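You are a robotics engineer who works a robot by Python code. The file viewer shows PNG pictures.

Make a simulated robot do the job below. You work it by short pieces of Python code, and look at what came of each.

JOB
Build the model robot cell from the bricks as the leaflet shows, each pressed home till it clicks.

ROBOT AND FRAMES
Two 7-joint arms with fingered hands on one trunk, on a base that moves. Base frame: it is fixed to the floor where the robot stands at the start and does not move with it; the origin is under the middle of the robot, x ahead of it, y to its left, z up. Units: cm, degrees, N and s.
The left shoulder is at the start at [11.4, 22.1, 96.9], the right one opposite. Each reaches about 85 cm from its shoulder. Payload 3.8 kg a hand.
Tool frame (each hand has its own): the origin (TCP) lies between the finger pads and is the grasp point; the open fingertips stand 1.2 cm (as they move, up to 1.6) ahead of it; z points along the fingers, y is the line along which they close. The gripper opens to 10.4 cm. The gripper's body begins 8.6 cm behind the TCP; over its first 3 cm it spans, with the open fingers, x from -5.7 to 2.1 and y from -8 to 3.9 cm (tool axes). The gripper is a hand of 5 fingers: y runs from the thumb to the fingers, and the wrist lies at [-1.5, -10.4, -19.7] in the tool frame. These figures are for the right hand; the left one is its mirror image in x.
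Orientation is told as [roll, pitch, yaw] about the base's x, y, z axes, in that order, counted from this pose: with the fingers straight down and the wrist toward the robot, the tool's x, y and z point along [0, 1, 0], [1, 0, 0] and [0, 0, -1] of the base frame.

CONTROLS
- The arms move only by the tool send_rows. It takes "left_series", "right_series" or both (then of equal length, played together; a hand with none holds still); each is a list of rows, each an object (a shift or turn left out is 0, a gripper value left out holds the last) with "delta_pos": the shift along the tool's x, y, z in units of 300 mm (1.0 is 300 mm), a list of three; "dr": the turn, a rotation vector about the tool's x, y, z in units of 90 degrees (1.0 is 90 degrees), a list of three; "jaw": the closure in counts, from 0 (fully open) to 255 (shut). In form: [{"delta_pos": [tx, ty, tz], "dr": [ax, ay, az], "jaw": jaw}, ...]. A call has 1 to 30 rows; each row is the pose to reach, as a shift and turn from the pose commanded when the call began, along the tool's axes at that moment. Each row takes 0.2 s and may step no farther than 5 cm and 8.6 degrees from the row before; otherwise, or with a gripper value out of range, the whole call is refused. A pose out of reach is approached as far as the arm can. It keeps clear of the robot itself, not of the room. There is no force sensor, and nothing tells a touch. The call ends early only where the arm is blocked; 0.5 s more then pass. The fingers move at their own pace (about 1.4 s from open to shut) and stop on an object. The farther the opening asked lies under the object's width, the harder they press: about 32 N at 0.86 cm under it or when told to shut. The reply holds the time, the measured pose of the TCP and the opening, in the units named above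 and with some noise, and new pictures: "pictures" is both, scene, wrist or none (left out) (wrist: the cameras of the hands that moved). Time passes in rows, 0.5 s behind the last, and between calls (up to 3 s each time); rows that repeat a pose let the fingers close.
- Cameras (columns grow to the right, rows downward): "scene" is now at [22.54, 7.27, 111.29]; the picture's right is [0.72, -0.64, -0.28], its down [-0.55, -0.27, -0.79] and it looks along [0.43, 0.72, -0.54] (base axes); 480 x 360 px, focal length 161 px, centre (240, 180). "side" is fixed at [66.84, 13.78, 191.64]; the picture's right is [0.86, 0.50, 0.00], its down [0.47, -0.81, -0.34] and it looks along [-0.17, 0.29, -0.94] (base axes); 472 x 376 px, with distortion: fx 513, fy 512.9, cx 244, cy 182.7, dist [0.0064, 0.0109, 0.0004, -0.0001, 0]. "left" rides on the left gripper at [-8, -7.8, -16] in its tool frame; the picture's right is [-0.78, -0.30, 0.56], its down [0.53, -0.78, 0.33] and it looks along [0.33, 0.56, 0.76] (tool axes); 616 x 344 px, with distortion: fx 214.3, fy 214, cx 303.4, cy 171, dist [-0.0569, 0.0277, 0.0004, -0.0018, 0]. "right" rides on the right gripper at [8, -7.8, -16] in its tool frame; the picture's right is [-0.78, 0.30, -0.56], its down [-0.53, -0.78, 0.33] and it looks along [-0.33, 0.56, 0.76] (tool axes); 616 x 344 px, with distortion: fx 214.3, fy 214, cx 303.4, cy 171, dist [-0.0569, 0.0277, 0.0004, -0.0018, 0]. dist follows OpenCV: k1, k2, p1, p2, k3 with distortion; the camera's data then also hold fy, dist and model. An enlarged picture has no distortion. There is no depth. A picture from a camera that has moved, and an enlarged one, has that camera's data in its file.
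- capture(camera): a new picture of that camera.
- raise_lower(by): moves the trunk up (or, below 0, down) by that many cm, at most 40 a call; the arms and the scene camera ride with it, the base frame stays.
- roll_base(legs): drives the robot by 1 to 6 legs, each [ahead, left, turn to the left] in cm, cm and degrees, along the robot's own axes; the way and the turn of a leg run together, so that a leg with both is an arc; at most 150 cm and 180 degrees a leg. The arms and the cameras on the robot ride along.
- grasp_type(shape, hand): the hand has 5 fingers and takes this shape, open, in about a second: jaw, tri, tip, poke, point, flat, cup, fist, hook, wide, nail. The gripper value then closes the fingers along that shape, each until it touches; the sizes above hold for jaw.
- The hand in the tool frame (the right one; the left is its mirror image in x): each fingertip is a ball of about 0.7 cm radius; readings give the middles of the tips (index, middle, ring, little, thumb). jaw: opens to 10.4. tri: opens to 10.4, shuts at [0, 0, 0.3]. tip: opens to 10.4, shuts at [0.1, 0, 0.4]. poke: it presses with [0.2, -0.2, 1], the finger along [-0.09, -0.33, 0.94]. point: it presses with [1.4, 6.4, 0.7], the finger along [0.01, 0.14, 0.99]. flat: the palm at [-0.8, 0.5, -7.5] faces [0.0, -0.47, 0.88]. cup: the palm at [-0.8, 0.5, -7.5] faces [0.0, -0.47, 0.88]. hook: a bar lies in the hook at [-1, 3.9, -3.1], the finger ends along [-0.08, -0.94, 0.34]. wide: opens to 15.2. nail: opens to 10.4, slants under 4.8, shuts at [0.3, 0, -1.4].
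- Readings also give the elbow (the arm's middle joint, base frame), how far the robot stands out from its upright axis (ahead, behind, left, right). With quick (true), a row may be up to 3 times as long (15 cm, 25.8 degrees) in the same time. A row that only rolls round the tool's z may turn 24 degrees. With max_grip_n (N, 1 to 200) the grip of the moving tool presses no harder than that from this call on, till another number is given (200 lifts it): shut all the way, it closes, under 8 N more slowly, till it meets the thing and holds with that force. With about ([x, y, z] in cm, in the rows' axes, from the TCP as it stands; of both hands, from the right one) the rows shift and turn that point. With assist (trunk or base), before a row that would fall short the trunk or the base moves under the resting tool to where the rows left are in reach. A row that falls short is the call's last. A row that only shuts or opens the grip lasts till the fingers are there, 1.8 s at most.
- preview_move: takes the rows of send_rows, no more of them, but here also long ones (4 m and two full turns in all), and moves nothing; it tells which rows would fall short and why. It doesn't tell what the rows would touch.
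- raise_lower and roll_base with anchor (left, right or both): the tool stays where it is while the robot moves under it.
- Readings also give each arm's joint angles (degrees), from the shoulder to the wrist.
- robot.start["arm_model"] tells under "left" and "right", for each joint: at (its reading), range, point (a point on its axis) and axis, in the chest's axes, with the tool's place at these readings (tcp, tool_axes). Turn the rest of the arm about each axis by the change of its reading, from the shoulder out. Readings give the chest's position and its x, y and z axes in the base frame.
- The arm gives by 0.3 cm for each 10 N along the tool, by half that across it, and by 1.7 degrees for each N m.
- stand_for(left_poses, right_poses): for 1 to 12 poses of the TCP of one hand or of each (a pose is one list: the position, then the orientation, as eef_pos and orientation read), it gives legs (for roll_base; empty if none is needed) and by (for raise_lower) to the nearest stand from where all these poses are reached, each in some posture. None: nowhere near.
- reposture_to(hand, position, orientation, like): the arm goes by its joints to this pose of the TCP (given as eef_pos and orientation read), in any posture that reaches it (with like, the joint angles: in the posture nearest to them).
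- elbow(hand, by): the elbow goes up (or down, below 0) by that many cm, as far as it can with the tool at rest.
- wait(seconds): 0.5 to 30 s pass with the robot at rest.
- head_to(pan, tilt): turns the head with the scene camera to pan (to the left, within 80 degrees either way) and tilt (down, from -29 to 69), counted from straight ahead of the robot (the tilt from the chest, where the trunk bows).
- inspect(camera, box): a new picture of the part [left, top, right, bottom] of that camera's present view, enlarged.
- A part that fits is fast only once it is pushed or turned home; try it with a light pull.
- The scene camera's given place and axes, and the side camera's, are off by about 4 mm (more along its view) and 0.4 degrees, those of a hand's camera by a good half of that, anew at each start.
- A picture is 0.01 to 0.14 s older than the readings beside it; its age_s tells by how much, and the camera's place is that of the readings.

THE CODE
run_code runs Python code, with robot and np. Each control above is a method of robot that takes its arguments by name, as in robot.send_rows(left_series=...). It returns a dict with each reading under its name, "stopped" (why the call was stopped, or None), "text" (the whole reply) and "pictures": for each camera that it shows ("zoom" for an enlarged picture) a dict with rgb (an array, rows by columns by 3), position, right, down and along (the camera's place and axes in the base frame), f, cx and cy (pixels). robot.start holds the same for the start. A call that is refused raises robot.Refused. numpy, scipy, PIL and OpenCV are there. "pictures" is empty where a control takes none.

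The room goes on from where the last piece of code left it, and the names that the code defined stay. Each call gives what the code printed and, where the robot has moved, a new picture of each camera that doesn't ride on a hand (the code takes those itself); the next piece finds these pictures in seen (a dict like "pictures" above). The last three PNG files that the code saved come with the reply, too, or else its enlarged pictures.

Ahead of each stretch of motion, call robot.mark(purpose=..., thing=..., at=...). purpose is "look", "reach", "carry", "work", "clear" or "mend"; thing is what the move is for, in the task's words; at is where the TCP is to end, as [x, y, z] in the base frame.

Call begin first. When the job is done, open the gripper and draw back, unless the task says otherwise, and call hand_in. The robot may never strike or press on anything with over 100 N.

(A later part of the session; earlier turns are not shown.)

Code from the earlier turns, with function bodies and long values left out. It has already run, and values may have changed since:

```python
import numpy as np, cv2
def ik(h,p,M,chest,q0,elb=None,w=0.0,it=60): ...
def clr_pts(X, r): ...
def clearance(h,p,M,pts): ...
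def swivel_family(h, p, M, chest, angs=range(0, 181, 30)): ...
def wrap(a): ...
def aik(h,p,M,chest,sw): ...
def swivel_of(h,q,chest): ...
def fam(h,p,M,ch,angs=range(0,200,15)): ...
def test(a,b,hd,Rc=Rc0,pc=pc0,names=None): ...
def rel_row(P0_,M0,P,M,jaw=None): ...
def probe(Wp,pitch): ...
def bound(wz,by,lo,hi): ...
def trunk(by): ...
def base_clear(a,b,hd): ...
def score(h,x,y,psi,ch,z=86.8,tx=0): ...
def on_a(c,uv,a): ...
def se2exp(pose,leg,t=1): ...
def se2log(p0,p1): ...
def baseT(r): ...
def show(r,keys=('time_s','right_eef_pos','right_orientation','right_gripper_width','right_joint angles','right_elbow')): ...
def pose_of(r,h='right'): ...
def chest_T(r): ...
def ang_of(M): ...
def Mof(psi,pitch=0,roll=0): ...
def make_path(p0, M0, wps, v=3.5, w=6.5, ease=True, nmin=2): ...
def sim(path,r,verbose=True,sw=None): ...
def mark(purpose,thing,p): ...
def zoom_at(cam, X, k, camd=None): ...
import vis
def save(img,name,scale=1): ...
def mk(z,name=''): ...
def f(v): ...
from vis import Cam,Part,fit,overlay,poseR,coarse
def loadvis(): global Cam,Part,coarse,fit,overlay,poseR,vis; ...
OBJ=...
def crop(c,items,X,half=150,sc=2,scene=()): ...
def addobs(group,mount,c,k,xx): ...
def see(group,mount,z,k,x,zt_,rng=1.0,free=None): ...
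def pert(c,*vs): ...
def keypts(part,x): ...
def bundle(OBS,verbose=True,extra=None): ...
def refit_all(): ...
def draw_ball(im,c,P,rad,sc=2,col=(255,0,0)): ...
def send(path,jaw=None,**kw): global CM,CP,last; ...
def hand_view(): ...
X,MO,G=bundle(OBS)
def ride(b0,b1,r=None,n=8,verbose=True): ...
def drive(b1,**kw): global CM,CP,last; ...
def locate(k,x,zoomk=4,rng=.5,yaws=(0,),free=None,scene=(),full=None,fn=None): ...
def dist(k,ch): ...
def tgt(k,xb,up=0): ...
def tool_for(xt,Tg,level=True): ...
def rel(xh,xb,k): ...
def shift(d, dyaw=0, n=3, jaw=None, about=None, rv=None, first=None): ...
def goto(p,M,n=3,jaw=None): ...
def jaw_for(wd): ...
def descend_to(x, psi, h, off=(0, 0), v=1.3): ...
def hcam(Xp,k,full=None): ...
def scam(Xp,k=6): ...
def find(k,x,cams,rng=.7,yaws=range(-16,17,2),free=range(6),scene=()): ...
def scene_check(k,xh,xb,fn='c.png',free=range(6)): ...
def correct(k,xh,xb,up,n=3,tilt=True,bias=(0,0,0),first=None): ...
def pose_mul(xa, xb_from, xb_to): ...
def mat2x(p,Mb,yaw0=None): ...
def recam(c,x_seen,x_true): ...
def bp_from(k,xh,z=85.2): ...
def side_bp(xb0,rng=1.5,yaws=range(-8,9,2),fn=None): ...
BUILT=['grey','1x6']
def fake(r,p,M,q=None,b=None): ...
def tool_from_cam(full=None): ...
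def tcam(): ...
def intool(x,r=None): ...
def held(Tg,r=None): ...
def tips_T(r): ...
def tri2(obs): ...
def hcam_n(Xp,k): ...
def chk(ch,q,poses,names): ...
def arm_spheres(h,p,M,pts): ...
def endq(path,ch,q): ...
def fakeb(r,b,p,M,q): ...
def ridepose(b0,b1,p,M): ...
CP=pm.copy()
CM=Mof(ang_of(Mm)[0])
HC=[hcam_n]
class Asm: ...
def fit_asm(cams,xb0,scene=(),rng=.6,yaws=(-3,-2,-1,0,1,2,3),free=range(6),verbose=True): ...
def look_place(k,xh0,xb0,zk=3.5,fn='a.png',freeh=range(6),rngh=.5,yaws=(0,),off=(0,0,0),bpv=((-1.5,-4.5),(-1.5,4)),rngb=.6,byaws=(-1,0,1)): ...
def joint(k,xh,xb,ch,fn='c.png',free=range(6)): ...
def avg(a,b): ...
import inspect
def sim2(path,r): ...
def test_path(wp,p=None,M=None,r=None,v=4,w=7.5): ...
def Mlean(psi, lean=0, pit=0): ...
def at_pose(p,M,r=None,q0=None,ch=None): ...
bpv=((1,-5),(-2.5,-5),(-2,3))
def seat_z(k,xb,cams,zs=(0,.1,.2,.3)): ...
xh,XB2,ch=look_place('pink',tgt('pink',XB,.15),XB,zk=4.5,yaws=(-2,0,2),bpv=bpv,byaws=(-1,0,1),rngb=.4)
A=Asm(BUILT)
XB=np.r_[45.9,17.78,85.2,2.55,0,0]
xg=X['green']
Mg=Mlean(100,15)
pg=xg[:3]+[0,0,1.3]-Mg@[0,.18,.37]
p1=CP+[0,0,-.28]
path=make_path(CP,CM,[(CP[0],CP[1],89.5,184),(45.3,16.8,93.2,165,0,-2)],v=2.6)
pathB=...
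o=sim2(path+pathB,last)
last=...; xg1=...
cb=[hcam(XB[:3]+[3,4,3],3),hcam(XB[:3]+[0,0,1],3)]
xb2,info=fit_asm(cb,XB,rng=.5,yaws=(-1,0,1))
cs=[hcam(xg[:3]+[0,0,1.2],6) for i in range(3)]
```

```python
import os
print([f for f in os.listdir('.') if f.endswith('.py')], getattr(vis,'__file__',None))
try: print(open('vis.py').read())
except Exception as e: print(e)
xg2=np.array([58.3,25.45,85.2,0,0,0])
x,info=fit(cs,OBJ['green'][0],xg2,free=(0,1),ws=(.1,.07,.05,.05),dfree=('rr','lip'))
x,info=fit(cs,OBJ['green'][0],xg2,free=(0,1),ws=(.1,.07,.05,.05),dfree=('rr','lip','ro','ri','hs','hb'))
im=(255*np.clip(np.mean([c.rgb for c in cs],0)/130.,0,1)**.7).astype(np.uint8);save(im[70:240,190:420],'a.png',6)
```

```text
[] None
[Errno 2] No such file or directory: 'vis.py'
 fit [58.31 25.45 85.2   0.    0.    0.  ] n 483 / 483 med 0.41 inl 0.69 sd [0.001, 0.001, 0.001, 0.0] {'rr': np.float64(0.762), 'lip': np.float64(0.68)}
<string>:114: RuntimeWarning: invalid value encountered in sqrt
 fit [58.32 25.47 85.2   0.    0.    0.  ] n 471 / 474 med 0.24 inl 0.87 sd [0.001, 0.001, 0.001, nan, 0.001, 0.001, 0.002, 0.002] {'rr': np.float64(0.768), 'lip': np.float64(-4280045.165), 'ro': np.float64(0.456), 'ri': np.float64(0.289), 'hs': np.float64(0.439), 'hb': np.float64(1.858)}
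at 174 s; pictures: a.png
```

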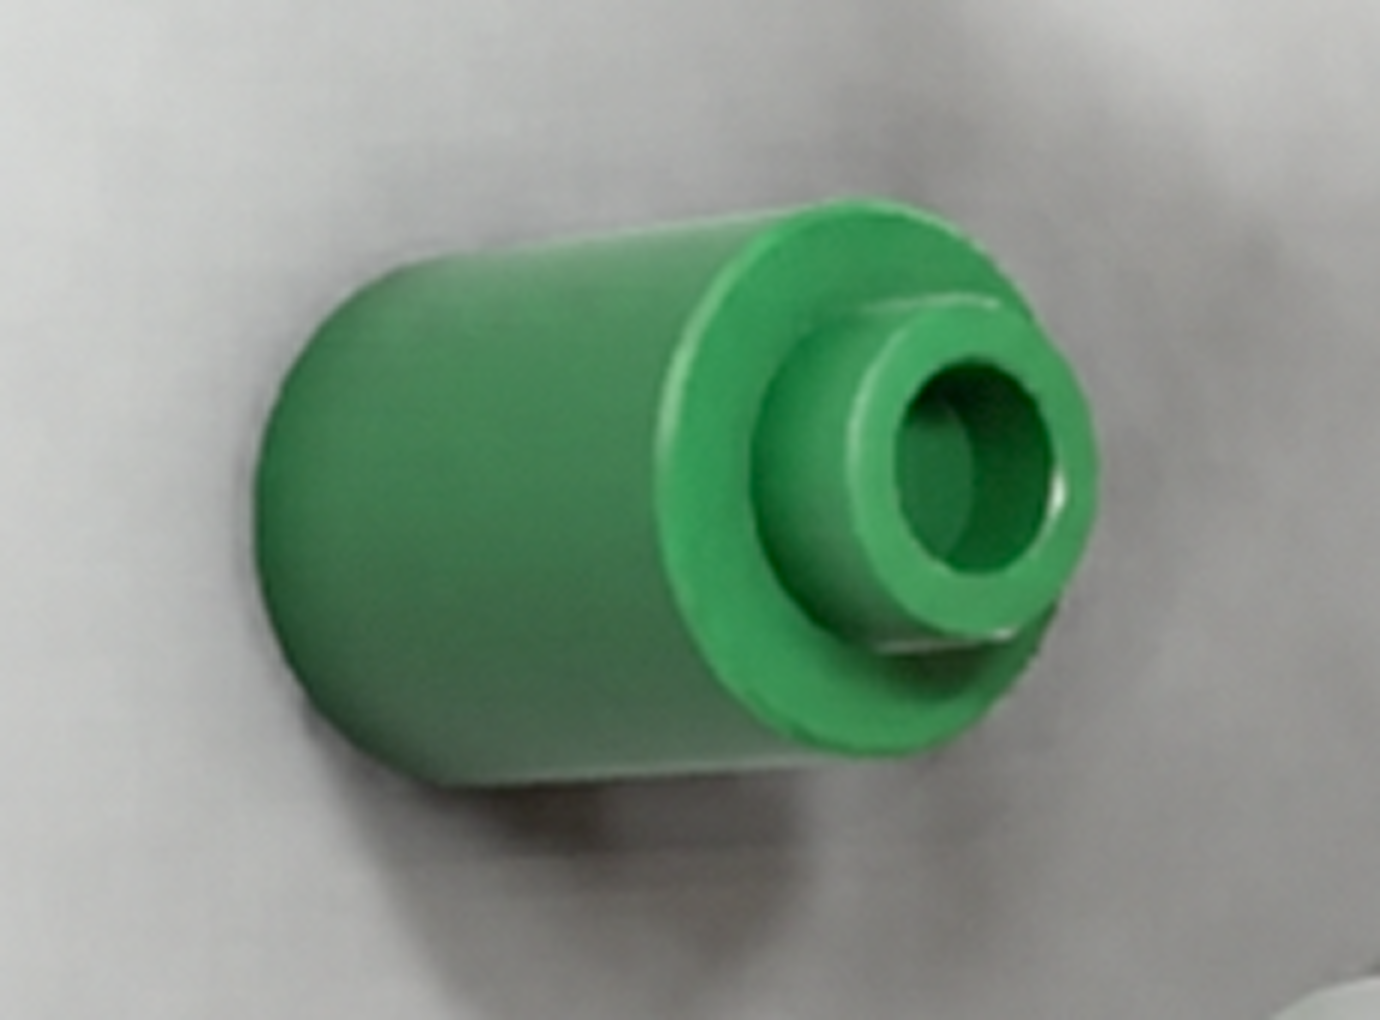

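```python
print(vis.D)
P_=OBJ['green'][0]
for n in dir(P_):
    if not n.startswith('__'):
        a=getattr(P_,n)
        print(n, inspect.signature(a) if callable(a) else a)
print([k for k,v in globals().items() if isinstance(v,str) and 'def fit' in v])
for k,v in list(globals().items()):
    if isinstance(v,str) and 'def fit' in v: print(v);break
```

```text
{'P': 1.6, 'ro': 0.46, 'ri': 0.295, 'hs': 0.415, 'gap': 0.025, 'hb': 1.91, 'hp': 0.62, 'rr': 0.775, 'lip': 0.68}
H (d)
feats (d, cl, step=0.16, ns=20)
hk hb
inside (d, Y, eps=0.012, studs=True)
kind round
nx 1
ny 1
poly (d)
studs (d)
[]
at 174 s; pictures: none, as the robot has not moved
```

```python
PartC=type(P_)
class RoundP(PartC):
    def dd(s,d): return {**d,'rr':.768,'ro':.456,'ri':.289,'hs':.439,'hb':1.865}
    def H(s,d): return PartC.H(s,s.dd(d))
    def feats(s,d,*a,**k): return PartC.feats(s,s.dd(d),*a,**k)
    def inside(s,d,*a,**k): return PartC.inside(s,s.dd(d),*a,**k)
    def poly(s,d): return PartC.poly(s,s.dd(d))
    def studs(s,d): return PartC.studs(s,s.dd(d))
RP=RoundP('round',1,1,'hb')
for k in ('green','greyRB','greyRF'): OBJ[k]=(RP,)+tuple(OBJ[k][1:])
xg1=find('green',xg2,cs,rng=.3,yaws=(0,),free=(0,1,2))
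xg1=np.array([58.31,25.46,85.2,0,0,0])
p_,M_=tcam()
d=(xg1[:3]+[0,0,1.3])-(p_+M_@[0.02,.18,.37]);print(d)
p1=CP+d
Mg_=ang_of(CM)
path=make_path(CP,CM,[(p1[0],p1[1],p1[2]+2.3,*Mg_),(*p1,*Mg_)],v=1.1);print(sim2(path,last))
mark('reach','green round brick',p1)
send(path)
c=hcam(xg1[:3]+[0,0,1.2],6)
xg3=find('green',xg1,[c],rng=.4,yaws=(0,),free=(0,1,2))
p_,M_=tcam();print('axis point in tool',M_.T@(xg3[:3]+[0,0,1.3]-p_),last['right_fingertips'])
save(overlay(c,[(RP,xg3)]),'a.png')
```

```text
green fit [58.34 25.48 85.17  0.    0.    0.  ] n 471 / 474 med 0.26 inl 0.87 sd [0.005, 0.005, 0.009] {}
[-0.18 -0.04 -3.62]
(array([ 1.7, 15.7, 12.6]), array([ 90.,  90., -70.,  70.,  94., -60., -36.]), array([ 93.,  91., -67.,  71.,  96., -55., -35.]), np.float64(0.02))
t 175.8 stop None {} cmd [58.34 25.15 86.95] [100.   0. -15.] 
  meas-cmd [ 0.02  0.07 -0.14] [-0.09  0.49  0.1 ] w 3.17 tips [[0.91, 2.3, 0.39], [-0.87, 2.25, 0.42], [0.06, -2.27, 0.28]] 
  q [89.2, 90.3, -69.6, 69.8, 97.0, -55.1, -36.2] elb [ 43. -16. 104.] sw 87
green fit [58.45 25.45 85.13  0.    0.    0.  ] n 153 / 155 med 0.36 inl 0.88 sd [0.013, 0.012, 0.017] {}
axis point in tool [0.04 0.24 0.38] [[0.91, 2.3, 0.39], [-0.87, 2.25, 0.42], [-2.49, -0.73, -5.51], [-3.57, -0.75, -6.22], [0.06, -2.27, 0.28]]
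at 176 s; pictures: scene, side, a.png
```

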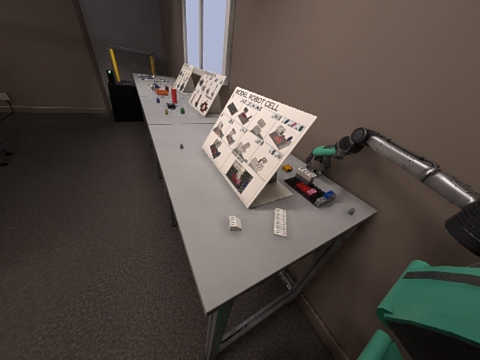

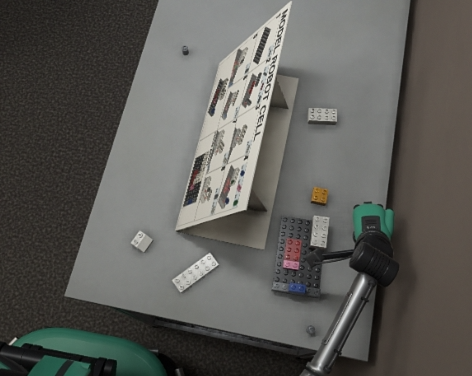

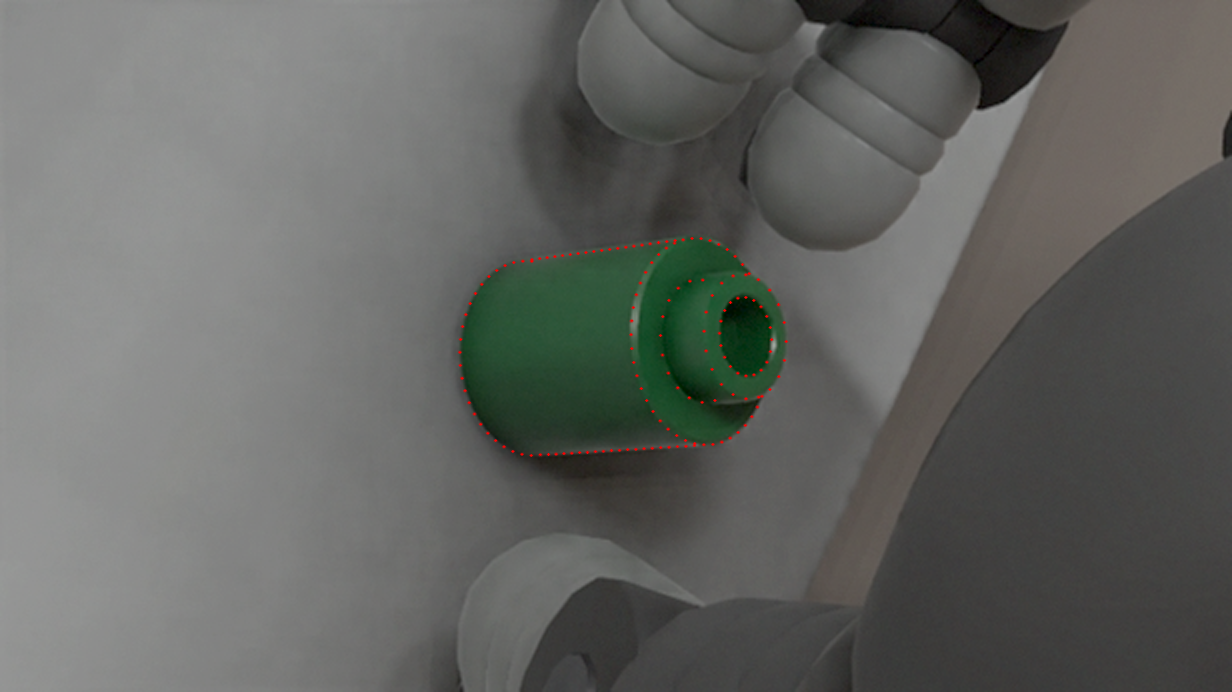

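```python
send([(CP,CM)],jaw=255,max_grip_n=7)
c=hcam(xg1[:3]+[0,0,1.2],6)
xg4=find('green',xg3,[c],rng=.4,yaws=(0,),free=(0,1,2,4,5))
p_,M_=tcam();print('axis point in tool',M_.T@(xg4[:3]+poseR(xg4)@[0,0,1.3]-p_),last['right_fingertips'])
save(overlay(c,[(RP,xg4)]),'a.png')
```

```text
t 177.3 stop None {} cmd [58.34 25.15 86.95] [100.   0. -15.] 
  meas-cmd [-0.01  0.08 -0.1 ] [-0.01  0.61  0.1 ] w 0.98 tips [[0.96, 1.04, 0.43], [-0.94, 0.97, 0.4], [0.01, -1.5, 0.29]] 
  q [89.2, 90.3, -69.6, 69.8, 97.0, -55.1, -36.2] elb [ 43. -16. 104.] sw 87
green fit [58.47 25.19 85.16  0.    0.05 -0.18] n 94 / 97 med 0.23 inl 0.93 sd [0.012, 0.013, 0.021, 0.111, 0.11] {}
axis point in tool [ 0.04 -0.05  0.4 ] [[0.96, 1.04, 0.43], [-0.94, 0.97, 0.4], [-2.49, -0.73, -5.51], [-3.57, -0.75, -6.22], [0.01, -1.5, 0.29]]
at 177 s; pictures: scene, side, a.png
```

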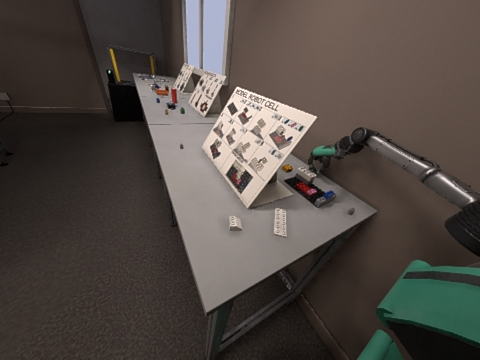

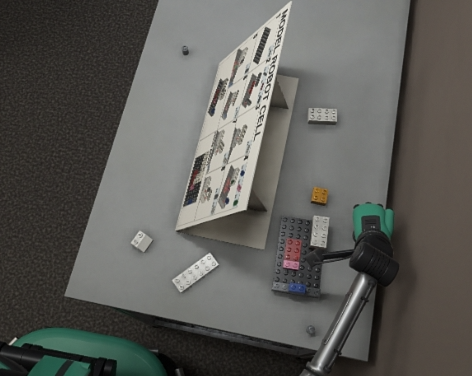

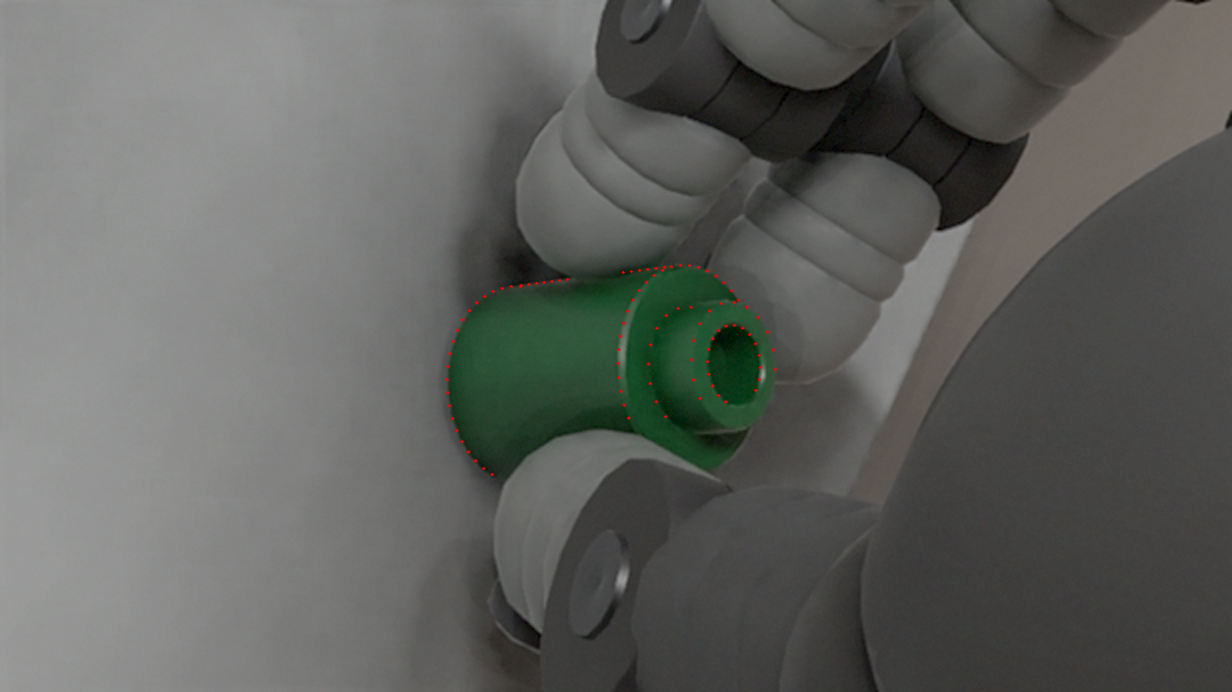

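```python
Tg=intool(xg4)
xt=tgt('green',XB,1.25);pt=xt[:3]-CM@Tg[0];an=ang_of(CM);print(pt,an)
wp=[(CP[0]-.3,CP[1],90.3,*an),(55,23.8,93.6,*an),(48,19.8,93.9,*an),(pt[0]+.2,pt[1],92.3,*an),(pt[0],pt[1],91.2,*an)]
path=make_path(CP,CM,wp,v=2.8);path+=make_path(*path[-1],[(*pt,*an)],v=1.0);print(len(path),sim2(path,last))
mark('carry','green round brick',pt)
send(path)
bpv=((-2,-4),(-2,4))
FR=(0,1,2,4,5)
xh,XB,ch=look_place('green',held(Tg),XB,zk=5,bpv=bpv,freeh=FR)
xs=joint('green',xh,XB,ch,free=FR)
```

```text
[44.98 18.58 89.41] [100.   0. -15.]
14 (array([ 1.8, 16.2,  6.7]), array([ 90.,  90., -71.,  71.,  86., -64., -35.]), array([ 94., 109., -65., 112.,  95., -55.,  -7.]), np.float64(0.02))
t 180.6 stop None {} cmd [44.98 18.58 89.41] [100.   0. -15.] 
  meas-cmd [0.09 0.14 0.05] [-0.2   0.57  0.1 ] w 0.8 tips [[0.96, 1.04, 0.43], [-0.92, 0.83, 0.42], [0.04, -1.43, 0.3]] 
  q [91.1, 109.5, -71.0, 111.1, 86.8, -54.8, -7.9] elb [ 43. -25. 107.] sw 92
green fit [45.02 18.65 87.74 -0.08  0.79 -0.6 ] n 99 / 100 med 0.15 inl 0.95 sd [0.008, 0.009, 0.014, 0.075, 0.074] {}
asm fit [45.82 17.89 85.2   2.75 -0.01  0.05] n 4082 / 4486 med 0.25 inl 0.92 sd [0.001, 0.001, 0.001, 0.006, 0.01, 0.011] {}
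  offset from seat [0.038, -0.009, 1.278] rot [ 0.81 -0.63 -2.83] in tool [0.39 0.07 1.64]
  joint: offset [0.066, 0.015, 1.232] rot [ 0.57 -0.45 -2.83] n 206 med 0.24 scene shift [ 0.14 -0.02  0.04  0.03] med 0.36
at 181 s; pictures: scene, side, a.png, c.png
```

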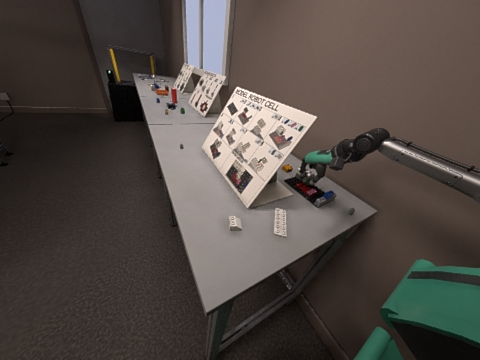

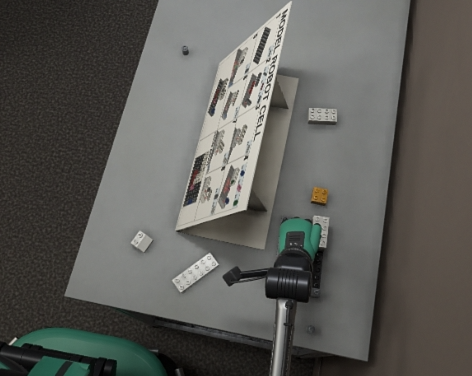

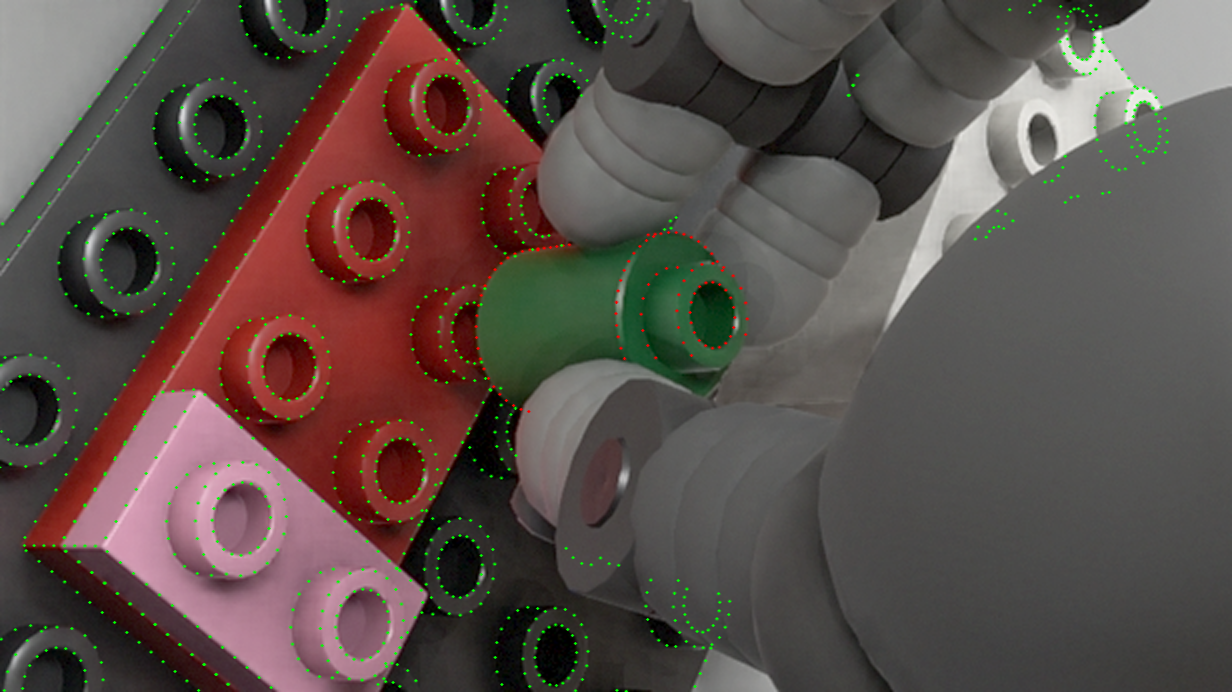

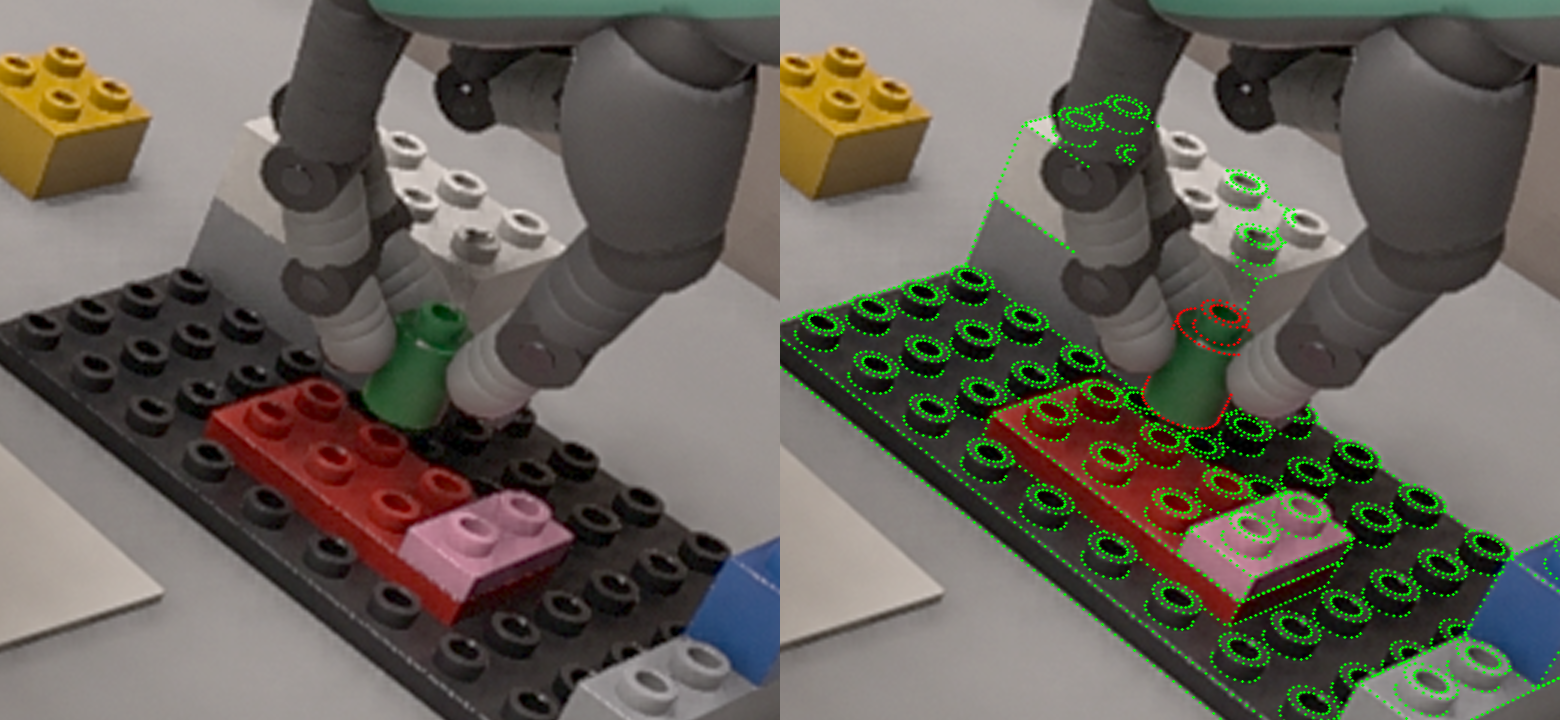

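```python
Tg=intool(xh)
mark('carry','green round brick',CP+[0,0,-1.05])
correct('green',avg(xh,xs),XB,0.7)
xh,XB,ch=look_place('green',held(Tg),XB,zk=5,bpv=bpv,byaws=(0,),rngb=.3,freeh=FR)
xs=joint('green',xh,XB,ch,free=FR);Tg=intool(xh)
d,rv=rel(avg(xh,xs),XB,'green')
if np.abs(d[:2]).max()<.15:
    correct('green',avg(xh,xs),XB,0.25,first=1)
    xh,XB,ch=look_place('green',held(Tg),XB,zk=5,bpv=bpv,byaws=(0,),rngb=.3,freeh=FR)
    xs=joint('green',xh,XB,ch,free=FR)
```

```text
t 181.7 stop None {} cmd [44.94 18.59 88.85] [100.     0.59 -14.35] 
  meas-cmd [ 0.06 -0.01 -0.04] [ 0.04  0.26 -0.01] w 0.8 tips [[0.8, 0.99, 0.32], [-0.92, 0.83, 0.42], [0.04, -1.43, 0.3]] 
  q [90.6, 109.2, -71.5, 111.1, 86.6, -54.3, -7.6] elb [ 43. -25. 107.] sw 92
green fit [44.95 18.64 87.1  -0.12 -0.16 -0.1 ] n 93 / 96 med 0.17 inl 0.96 sd [0.009, 0.009, 0.015, 0.081, 0.082] {}
asm fit [45.85 17.93 85.17  2.72 -0.    0.07] n 3812 / 4252 med 0.27 inl 0.90 sd [0.001, 0.001, 0.002, 0.006, 0.011, 0.011] {}
  offset from seat [-0.071, -0.042, 0.662] rot [-0.15 -0.17 -2.84] in tool [0.37 0.05 1.64]
  joint: offset [-0.048, -0.019, 0.624] rot [-0.31 -0.   -2.84] n 194 med 0.27 scene shift [ 0.11 -0.05  0.06  0.08] med 0.36
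t 182.8 stop None {} cmd [45.   18.62 88.46] [100.     0.34 -14.3 ] 
  meas-cmd [0.   0.21 0.14] [ 0.12  0.13 -0.  ] w 0.83 tips [[0.8, 0.99, 0.32], [-0.92, 0.83, 0.42], [0.04, -1.43, 0.3]] 
  q [90.3, 109.1, -71.8, 110.7, 86.5, -53.6, -7.8] elb [ 43. -25. 107.] sw 92
green fit [44.99 18.85 86.94 -0.08 -1.1   1.35] n 92 / 94 med 0.15 inl 0.95 sd [0.008, 0.008, 0.013, 0.074, 0.072] {}
asm fit [45.78 18.03 85.2   2.77  0.05  0.1 ] n 3784 / 4191 med 0.27 inl 0.90 sd [0.001, 0.001, 0.001, 0.006, 0.01, 0.011] {}
  offset from seat [0.042, 0.063, 0.475] rot [-1.18  1.22 -2.84] in tool [0.4  0.02 1.57]
  joint: offset [0.049, 0.07, 0.461] rot [-1.29  1.31 -2.84] n 199 med 0.22 scene shift [ 0.18 -0.15  0.03  0.07] med 0.36
at 183 s; pictures: scene, side, a.png, c.png
```

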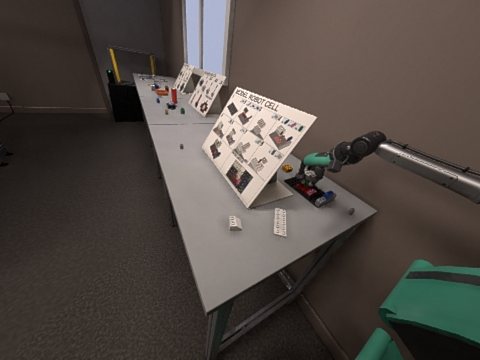

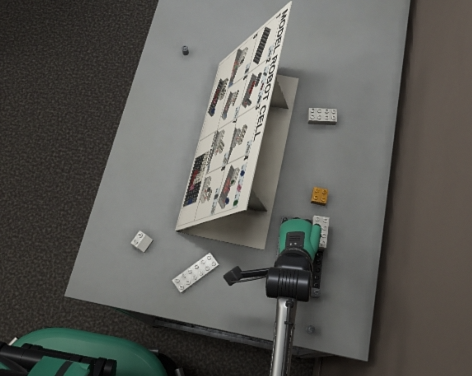

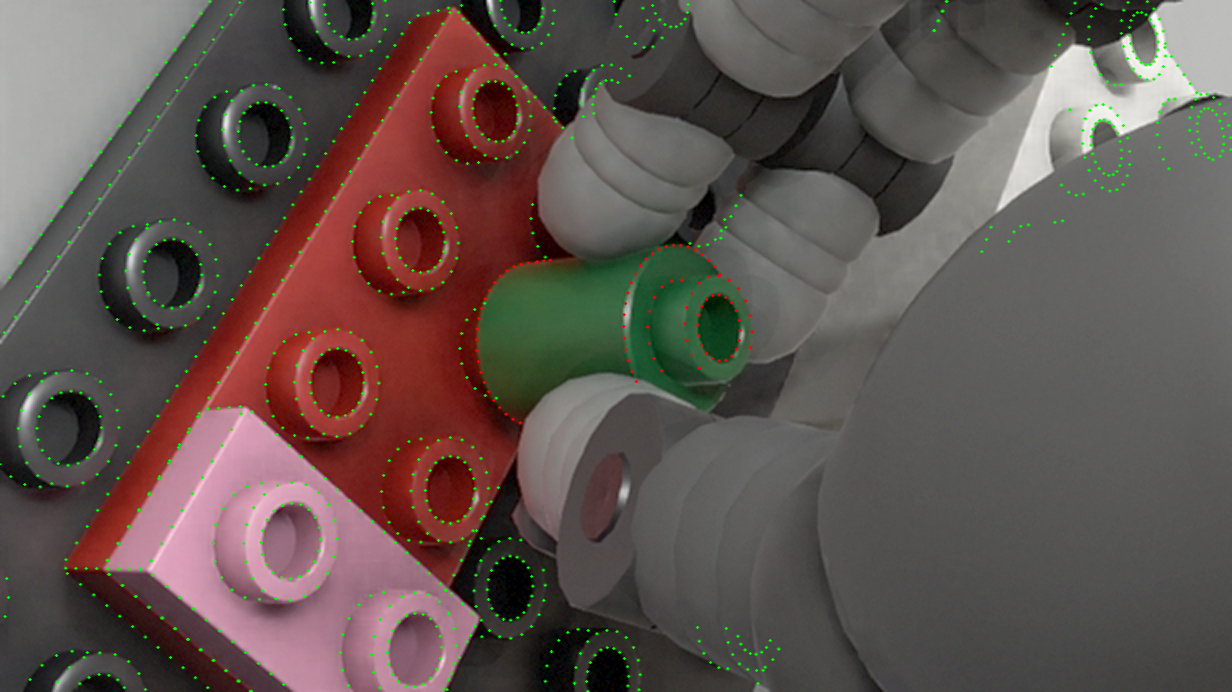

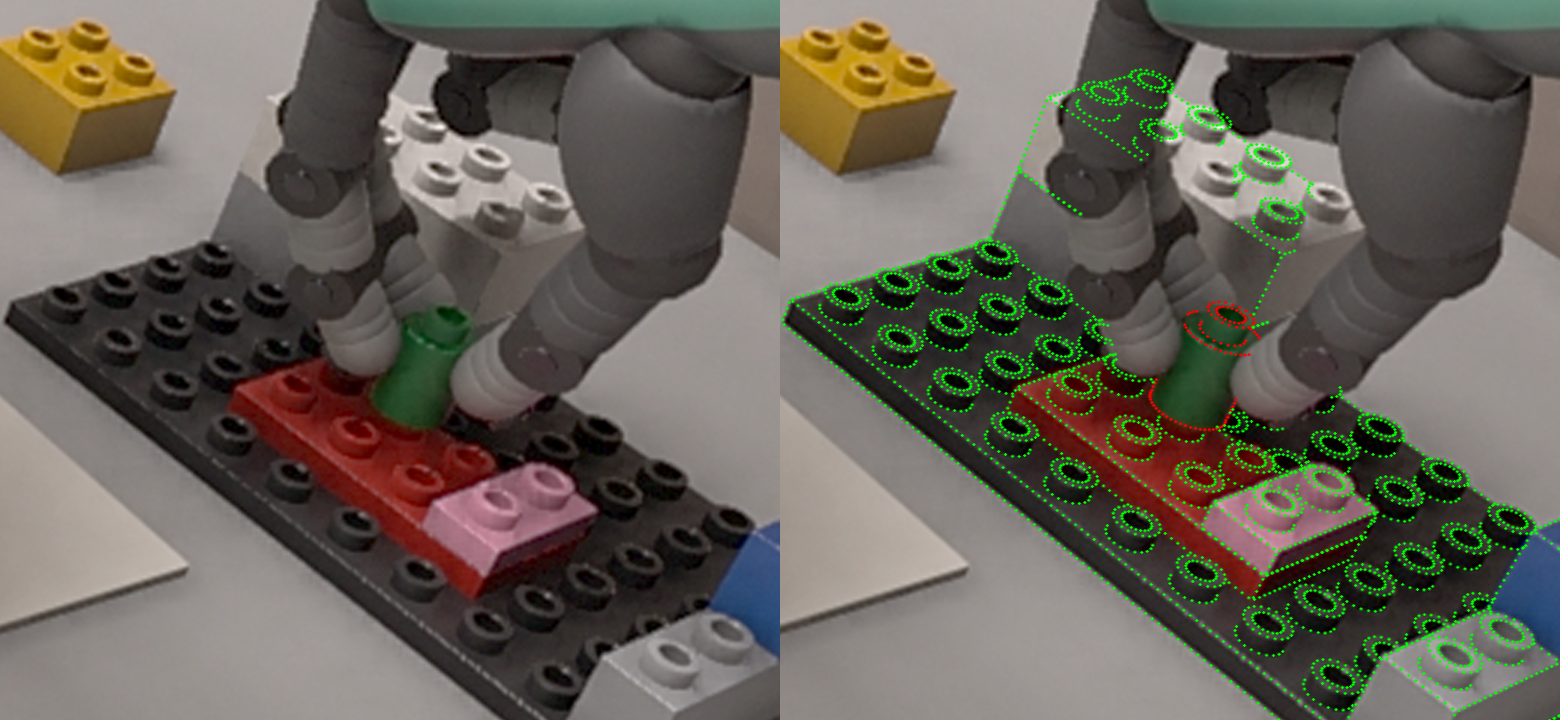

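```python
Tg=intool(xh)
dd=poseR(XB)@[-.035,-.055,0]
send([(CP+dd*.5+[0,0,.14],CM),(CP+dd+[0,0,.12],CM),(CP+dd+[0,0,-.05],CM)])
xh,XB,ch=look_place('green',held(Tg),XB,zk=5,bpv=bpv,byaws=(0,),rngb=.3,freeh=FR)
xs=joint('green',xh,XB,ch,free=FR)
```

```text
t 183.9 stop None {} cmd [44.97 18.56 88.41] [100.     0.34 -14.3 ] 
  meas-cmd [-0.07  0.16  0.01] [ 0.01  0.21 -0.  ] w 0.65 tips [[0.85, 1.0, 0.37], [-0.8, 0.91, 0.43], [0.04, -1.43, 0.3]] 
  q [90.3, 109.2, -71.8, 110.9, 86.4, -53.6, -7.6] elb [ 43. -25. 107.] sw 93
green fit [44.84 18.65 86.88 -0.09  1.67 -0.93] n 92 / 93 med 0.19 inl 0.92 sd [0.012, 0.012, 0.02, 0.098, 0.095] {}
asm fit [45.72 17.92 85.22  2.69 -0.03  0.12] n 3705 / 4050 med 0.27 inl 0.90 sd [0.001, 0.001, 0.002, 0.006, 0.011, 0.012] {}
  offset from seat [-0.048, -0.029, 0.399] rot [ 1.72 -1.01 -2.78] in tool [0.38 0.03 1.59]
  joint: offset [-0.027, -0.008, 0.361] rot [ 1.56 -0.83 -2.78] n 200 med 0.25 scene shift [ 0.25 -0.02  0.02  0.03] med 0.37
at 184 s; pictures: scene, side, a.png, c.png
```

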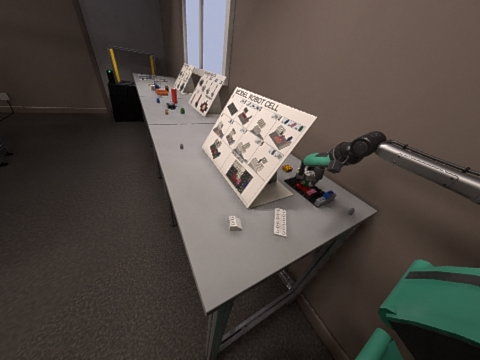

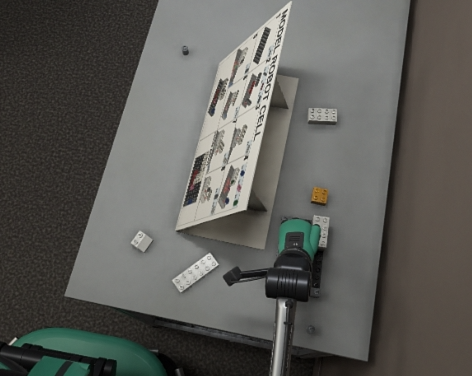

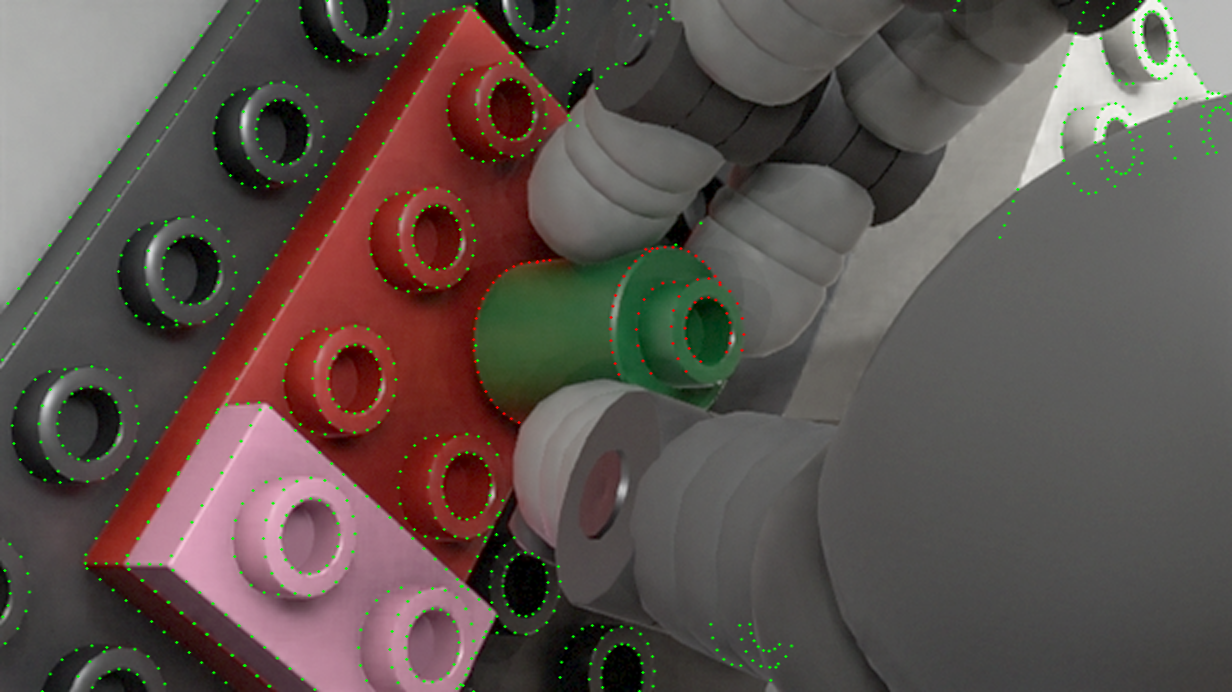

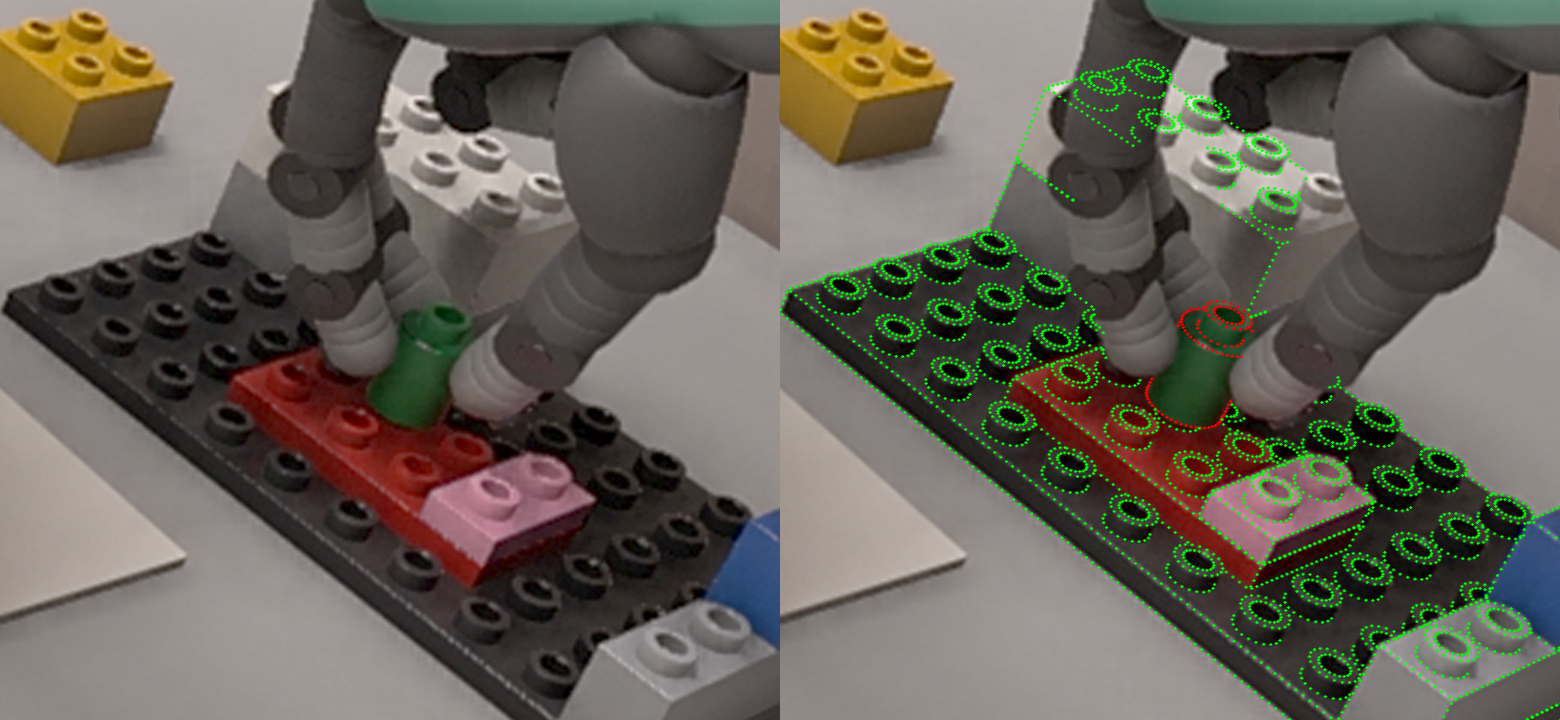

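```python
mark('work','green round brick',CP+[0,0,-.35])
send(goto(CP+[0.02,0.02,-.8],CM,4),jaw=255,max_grip_n=11)
xh,XB,ch=look_place('green',tgt('green',XB,.1),XB,zk=5,bpv=bpv,byaws=(0,),rngb=.3,freeh=FR)
xs=joint('green',xh,XB,ch,free=FR)
x=seat_z('green',XB,[ch],zs=(0,.1))
```

```text
t 184.9 stop None {} cmd [44.99 18.58 87.61] [100.     0.34 -14.3 ] 
  meas-cmd [0.03 0.13 0.36] [ 0.34  0.06 -0.  ] w 0.78 tips [[0.93, 0.92, 0.37], [-0.89, 0.89, 0.28], [0.06, -1.27, 0.28]] 
  q [89.9, 109.3, -72.4, 111.1, 86.1, -52.5, -7.4] elb [ 43. -25. 107.] sw 93
green fit [44.91 18.7  86.46  2.69  0.66 -0.49] n 80 / 82 med 0.17 inl 0.95 sd [0.011, 0.011, 0.018, 0.104, 0.088] {}
asm fit [45.75 17.93 85.14  2.78  0.06  0.04] n 3565 / 3970 med 0.27 inl 0.91 sd [0.001, 0.001, 0.001, 0.006, 0.01, 0.011] {}
  offset from seat [-0.009, 0.006, 0.053] rot [ 0.6  -0.53 -0.09] in tool [0.34 0.09 1.52]
  joint: offset [-0.009, 0.009, 0.053] rot [ 0.66 -0.54 -0.09] n 179 med 0.30 scene shift [ 0.23 -0.02  0.1  -0.03] med 0.37
green height (fit from several starts) [(np.float64(0.19), 81, np.float64(0.05), [0.38, -0.72]), (np.float64(0.2), 83, np.float64(0.05), [0.38, -0.73])]
at 185 s; pictures: scene, side, a.png, c.png
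```

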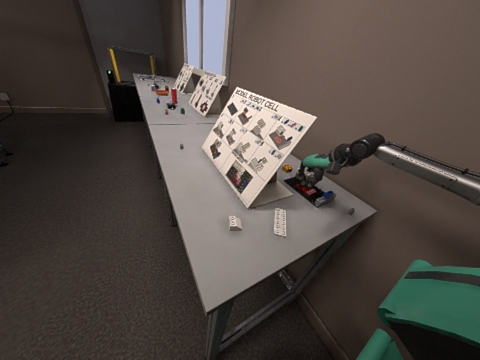

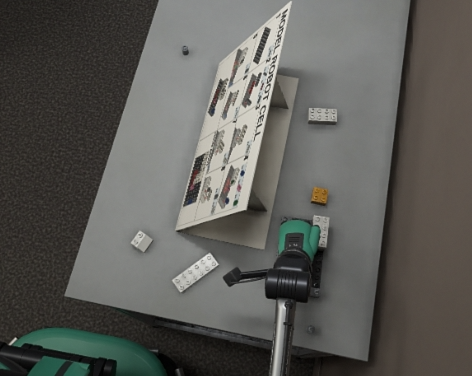

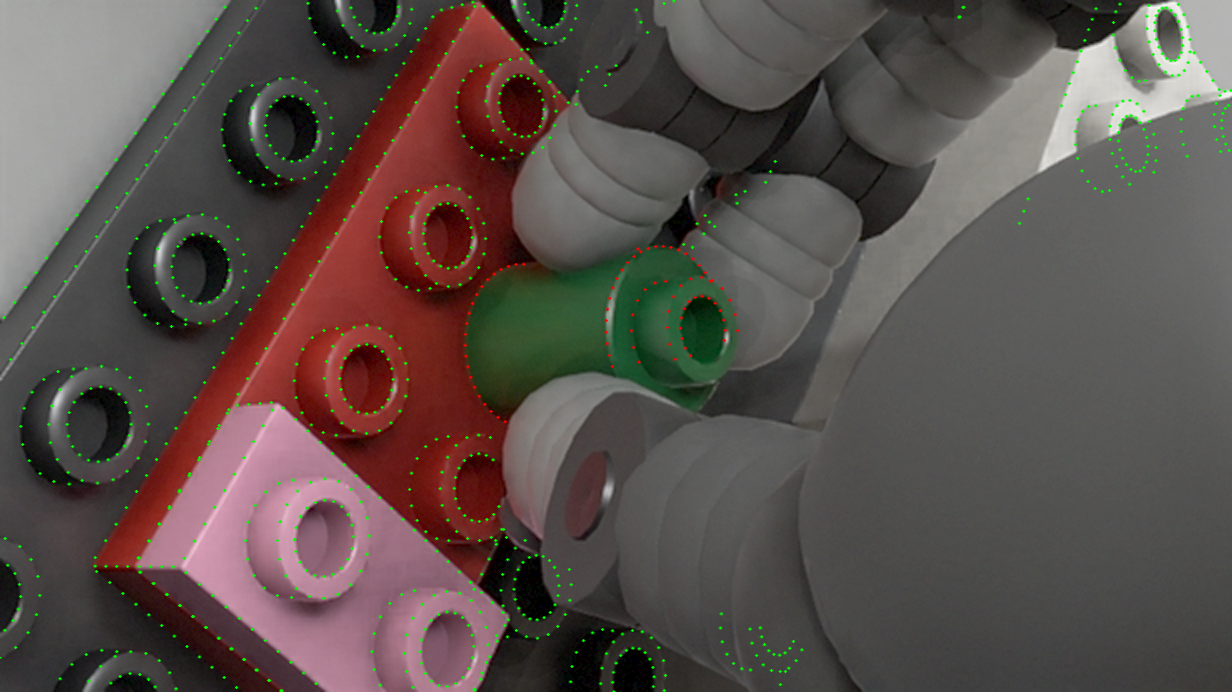

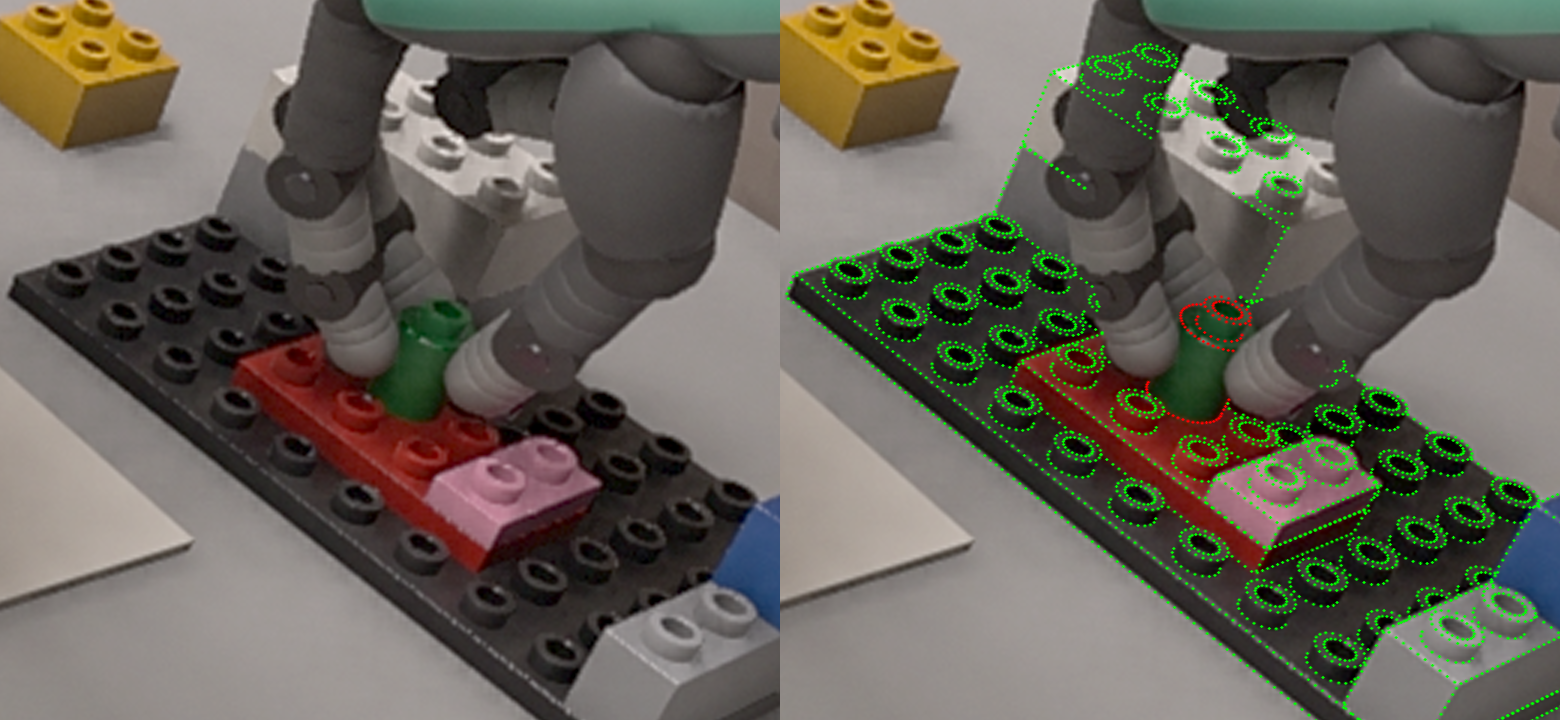

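```python
send(goto(CP+[0.01,0.0,-.3],CM,2),jaw=255,max_grip_n=14)
xh,XB,ch=look_place('green',tgt('green',XB,.03),XB,zk=5,bpv=bpv,byaws=(0,),rngb=.3,freeh=FR)
xs=joint('green',xh,XB,ch,free=FR)
x=seat_z('green',XB,[ch],zs=(0,.1))
```

```text
t 185.5 stop None {} cmd [45.   18.58 87.31] [100.     0.34 -14.3 ] 
  meas-cmd [-0.04  0.07  0.61] [ 0.44  0.08 -0.1 ] w 0.8 tips [[0.93, 0.92, 0.37], [-0.89, 0.89, 0.28], [0.06, -1.27, 0.28]] 
  q [89.7, 109.3, -72.5, 111.1, 85.9, -52.1, -7.3] elb [ 43. -25. 107.] sw 93
green fit [45.05 18.68 86.41  2.78  0.33 -0.07] n 70 / 72 med 0.18 inl 0.91 sd [0.013, 0.014, 0.021, 0.129, 0.104] {}
asm fit [45.89 17.9  85.12  2.67  0.03 -0.08] n 3529 / 3851 med 0.28 inl 0.90 sd [0.001, 0.001, 0.002, 0.007, 0.011, 0.012] {}
  offset from seat [-0.008, 0.02, 0.033] rot [0.3  0.01 0.11] in tool [0.37 0.06 1.46]
  joint: offset [-0.028, 0.004, 0.067] rot [ 0.55 -0.13  0.11] n 161 med 0.30 scene shift [0.1  0.01 0.12 0.05] med 0.37
green height (fit from several starts) [(np.float64(0.25), 71, np.float64(0.041), [-0.09, -0.37]), (np.float64(0.27), 71, np.float64(0.041), [-0.1, -0.37])]
at 186 s; pictures: scene, side, a.png, c.png
```

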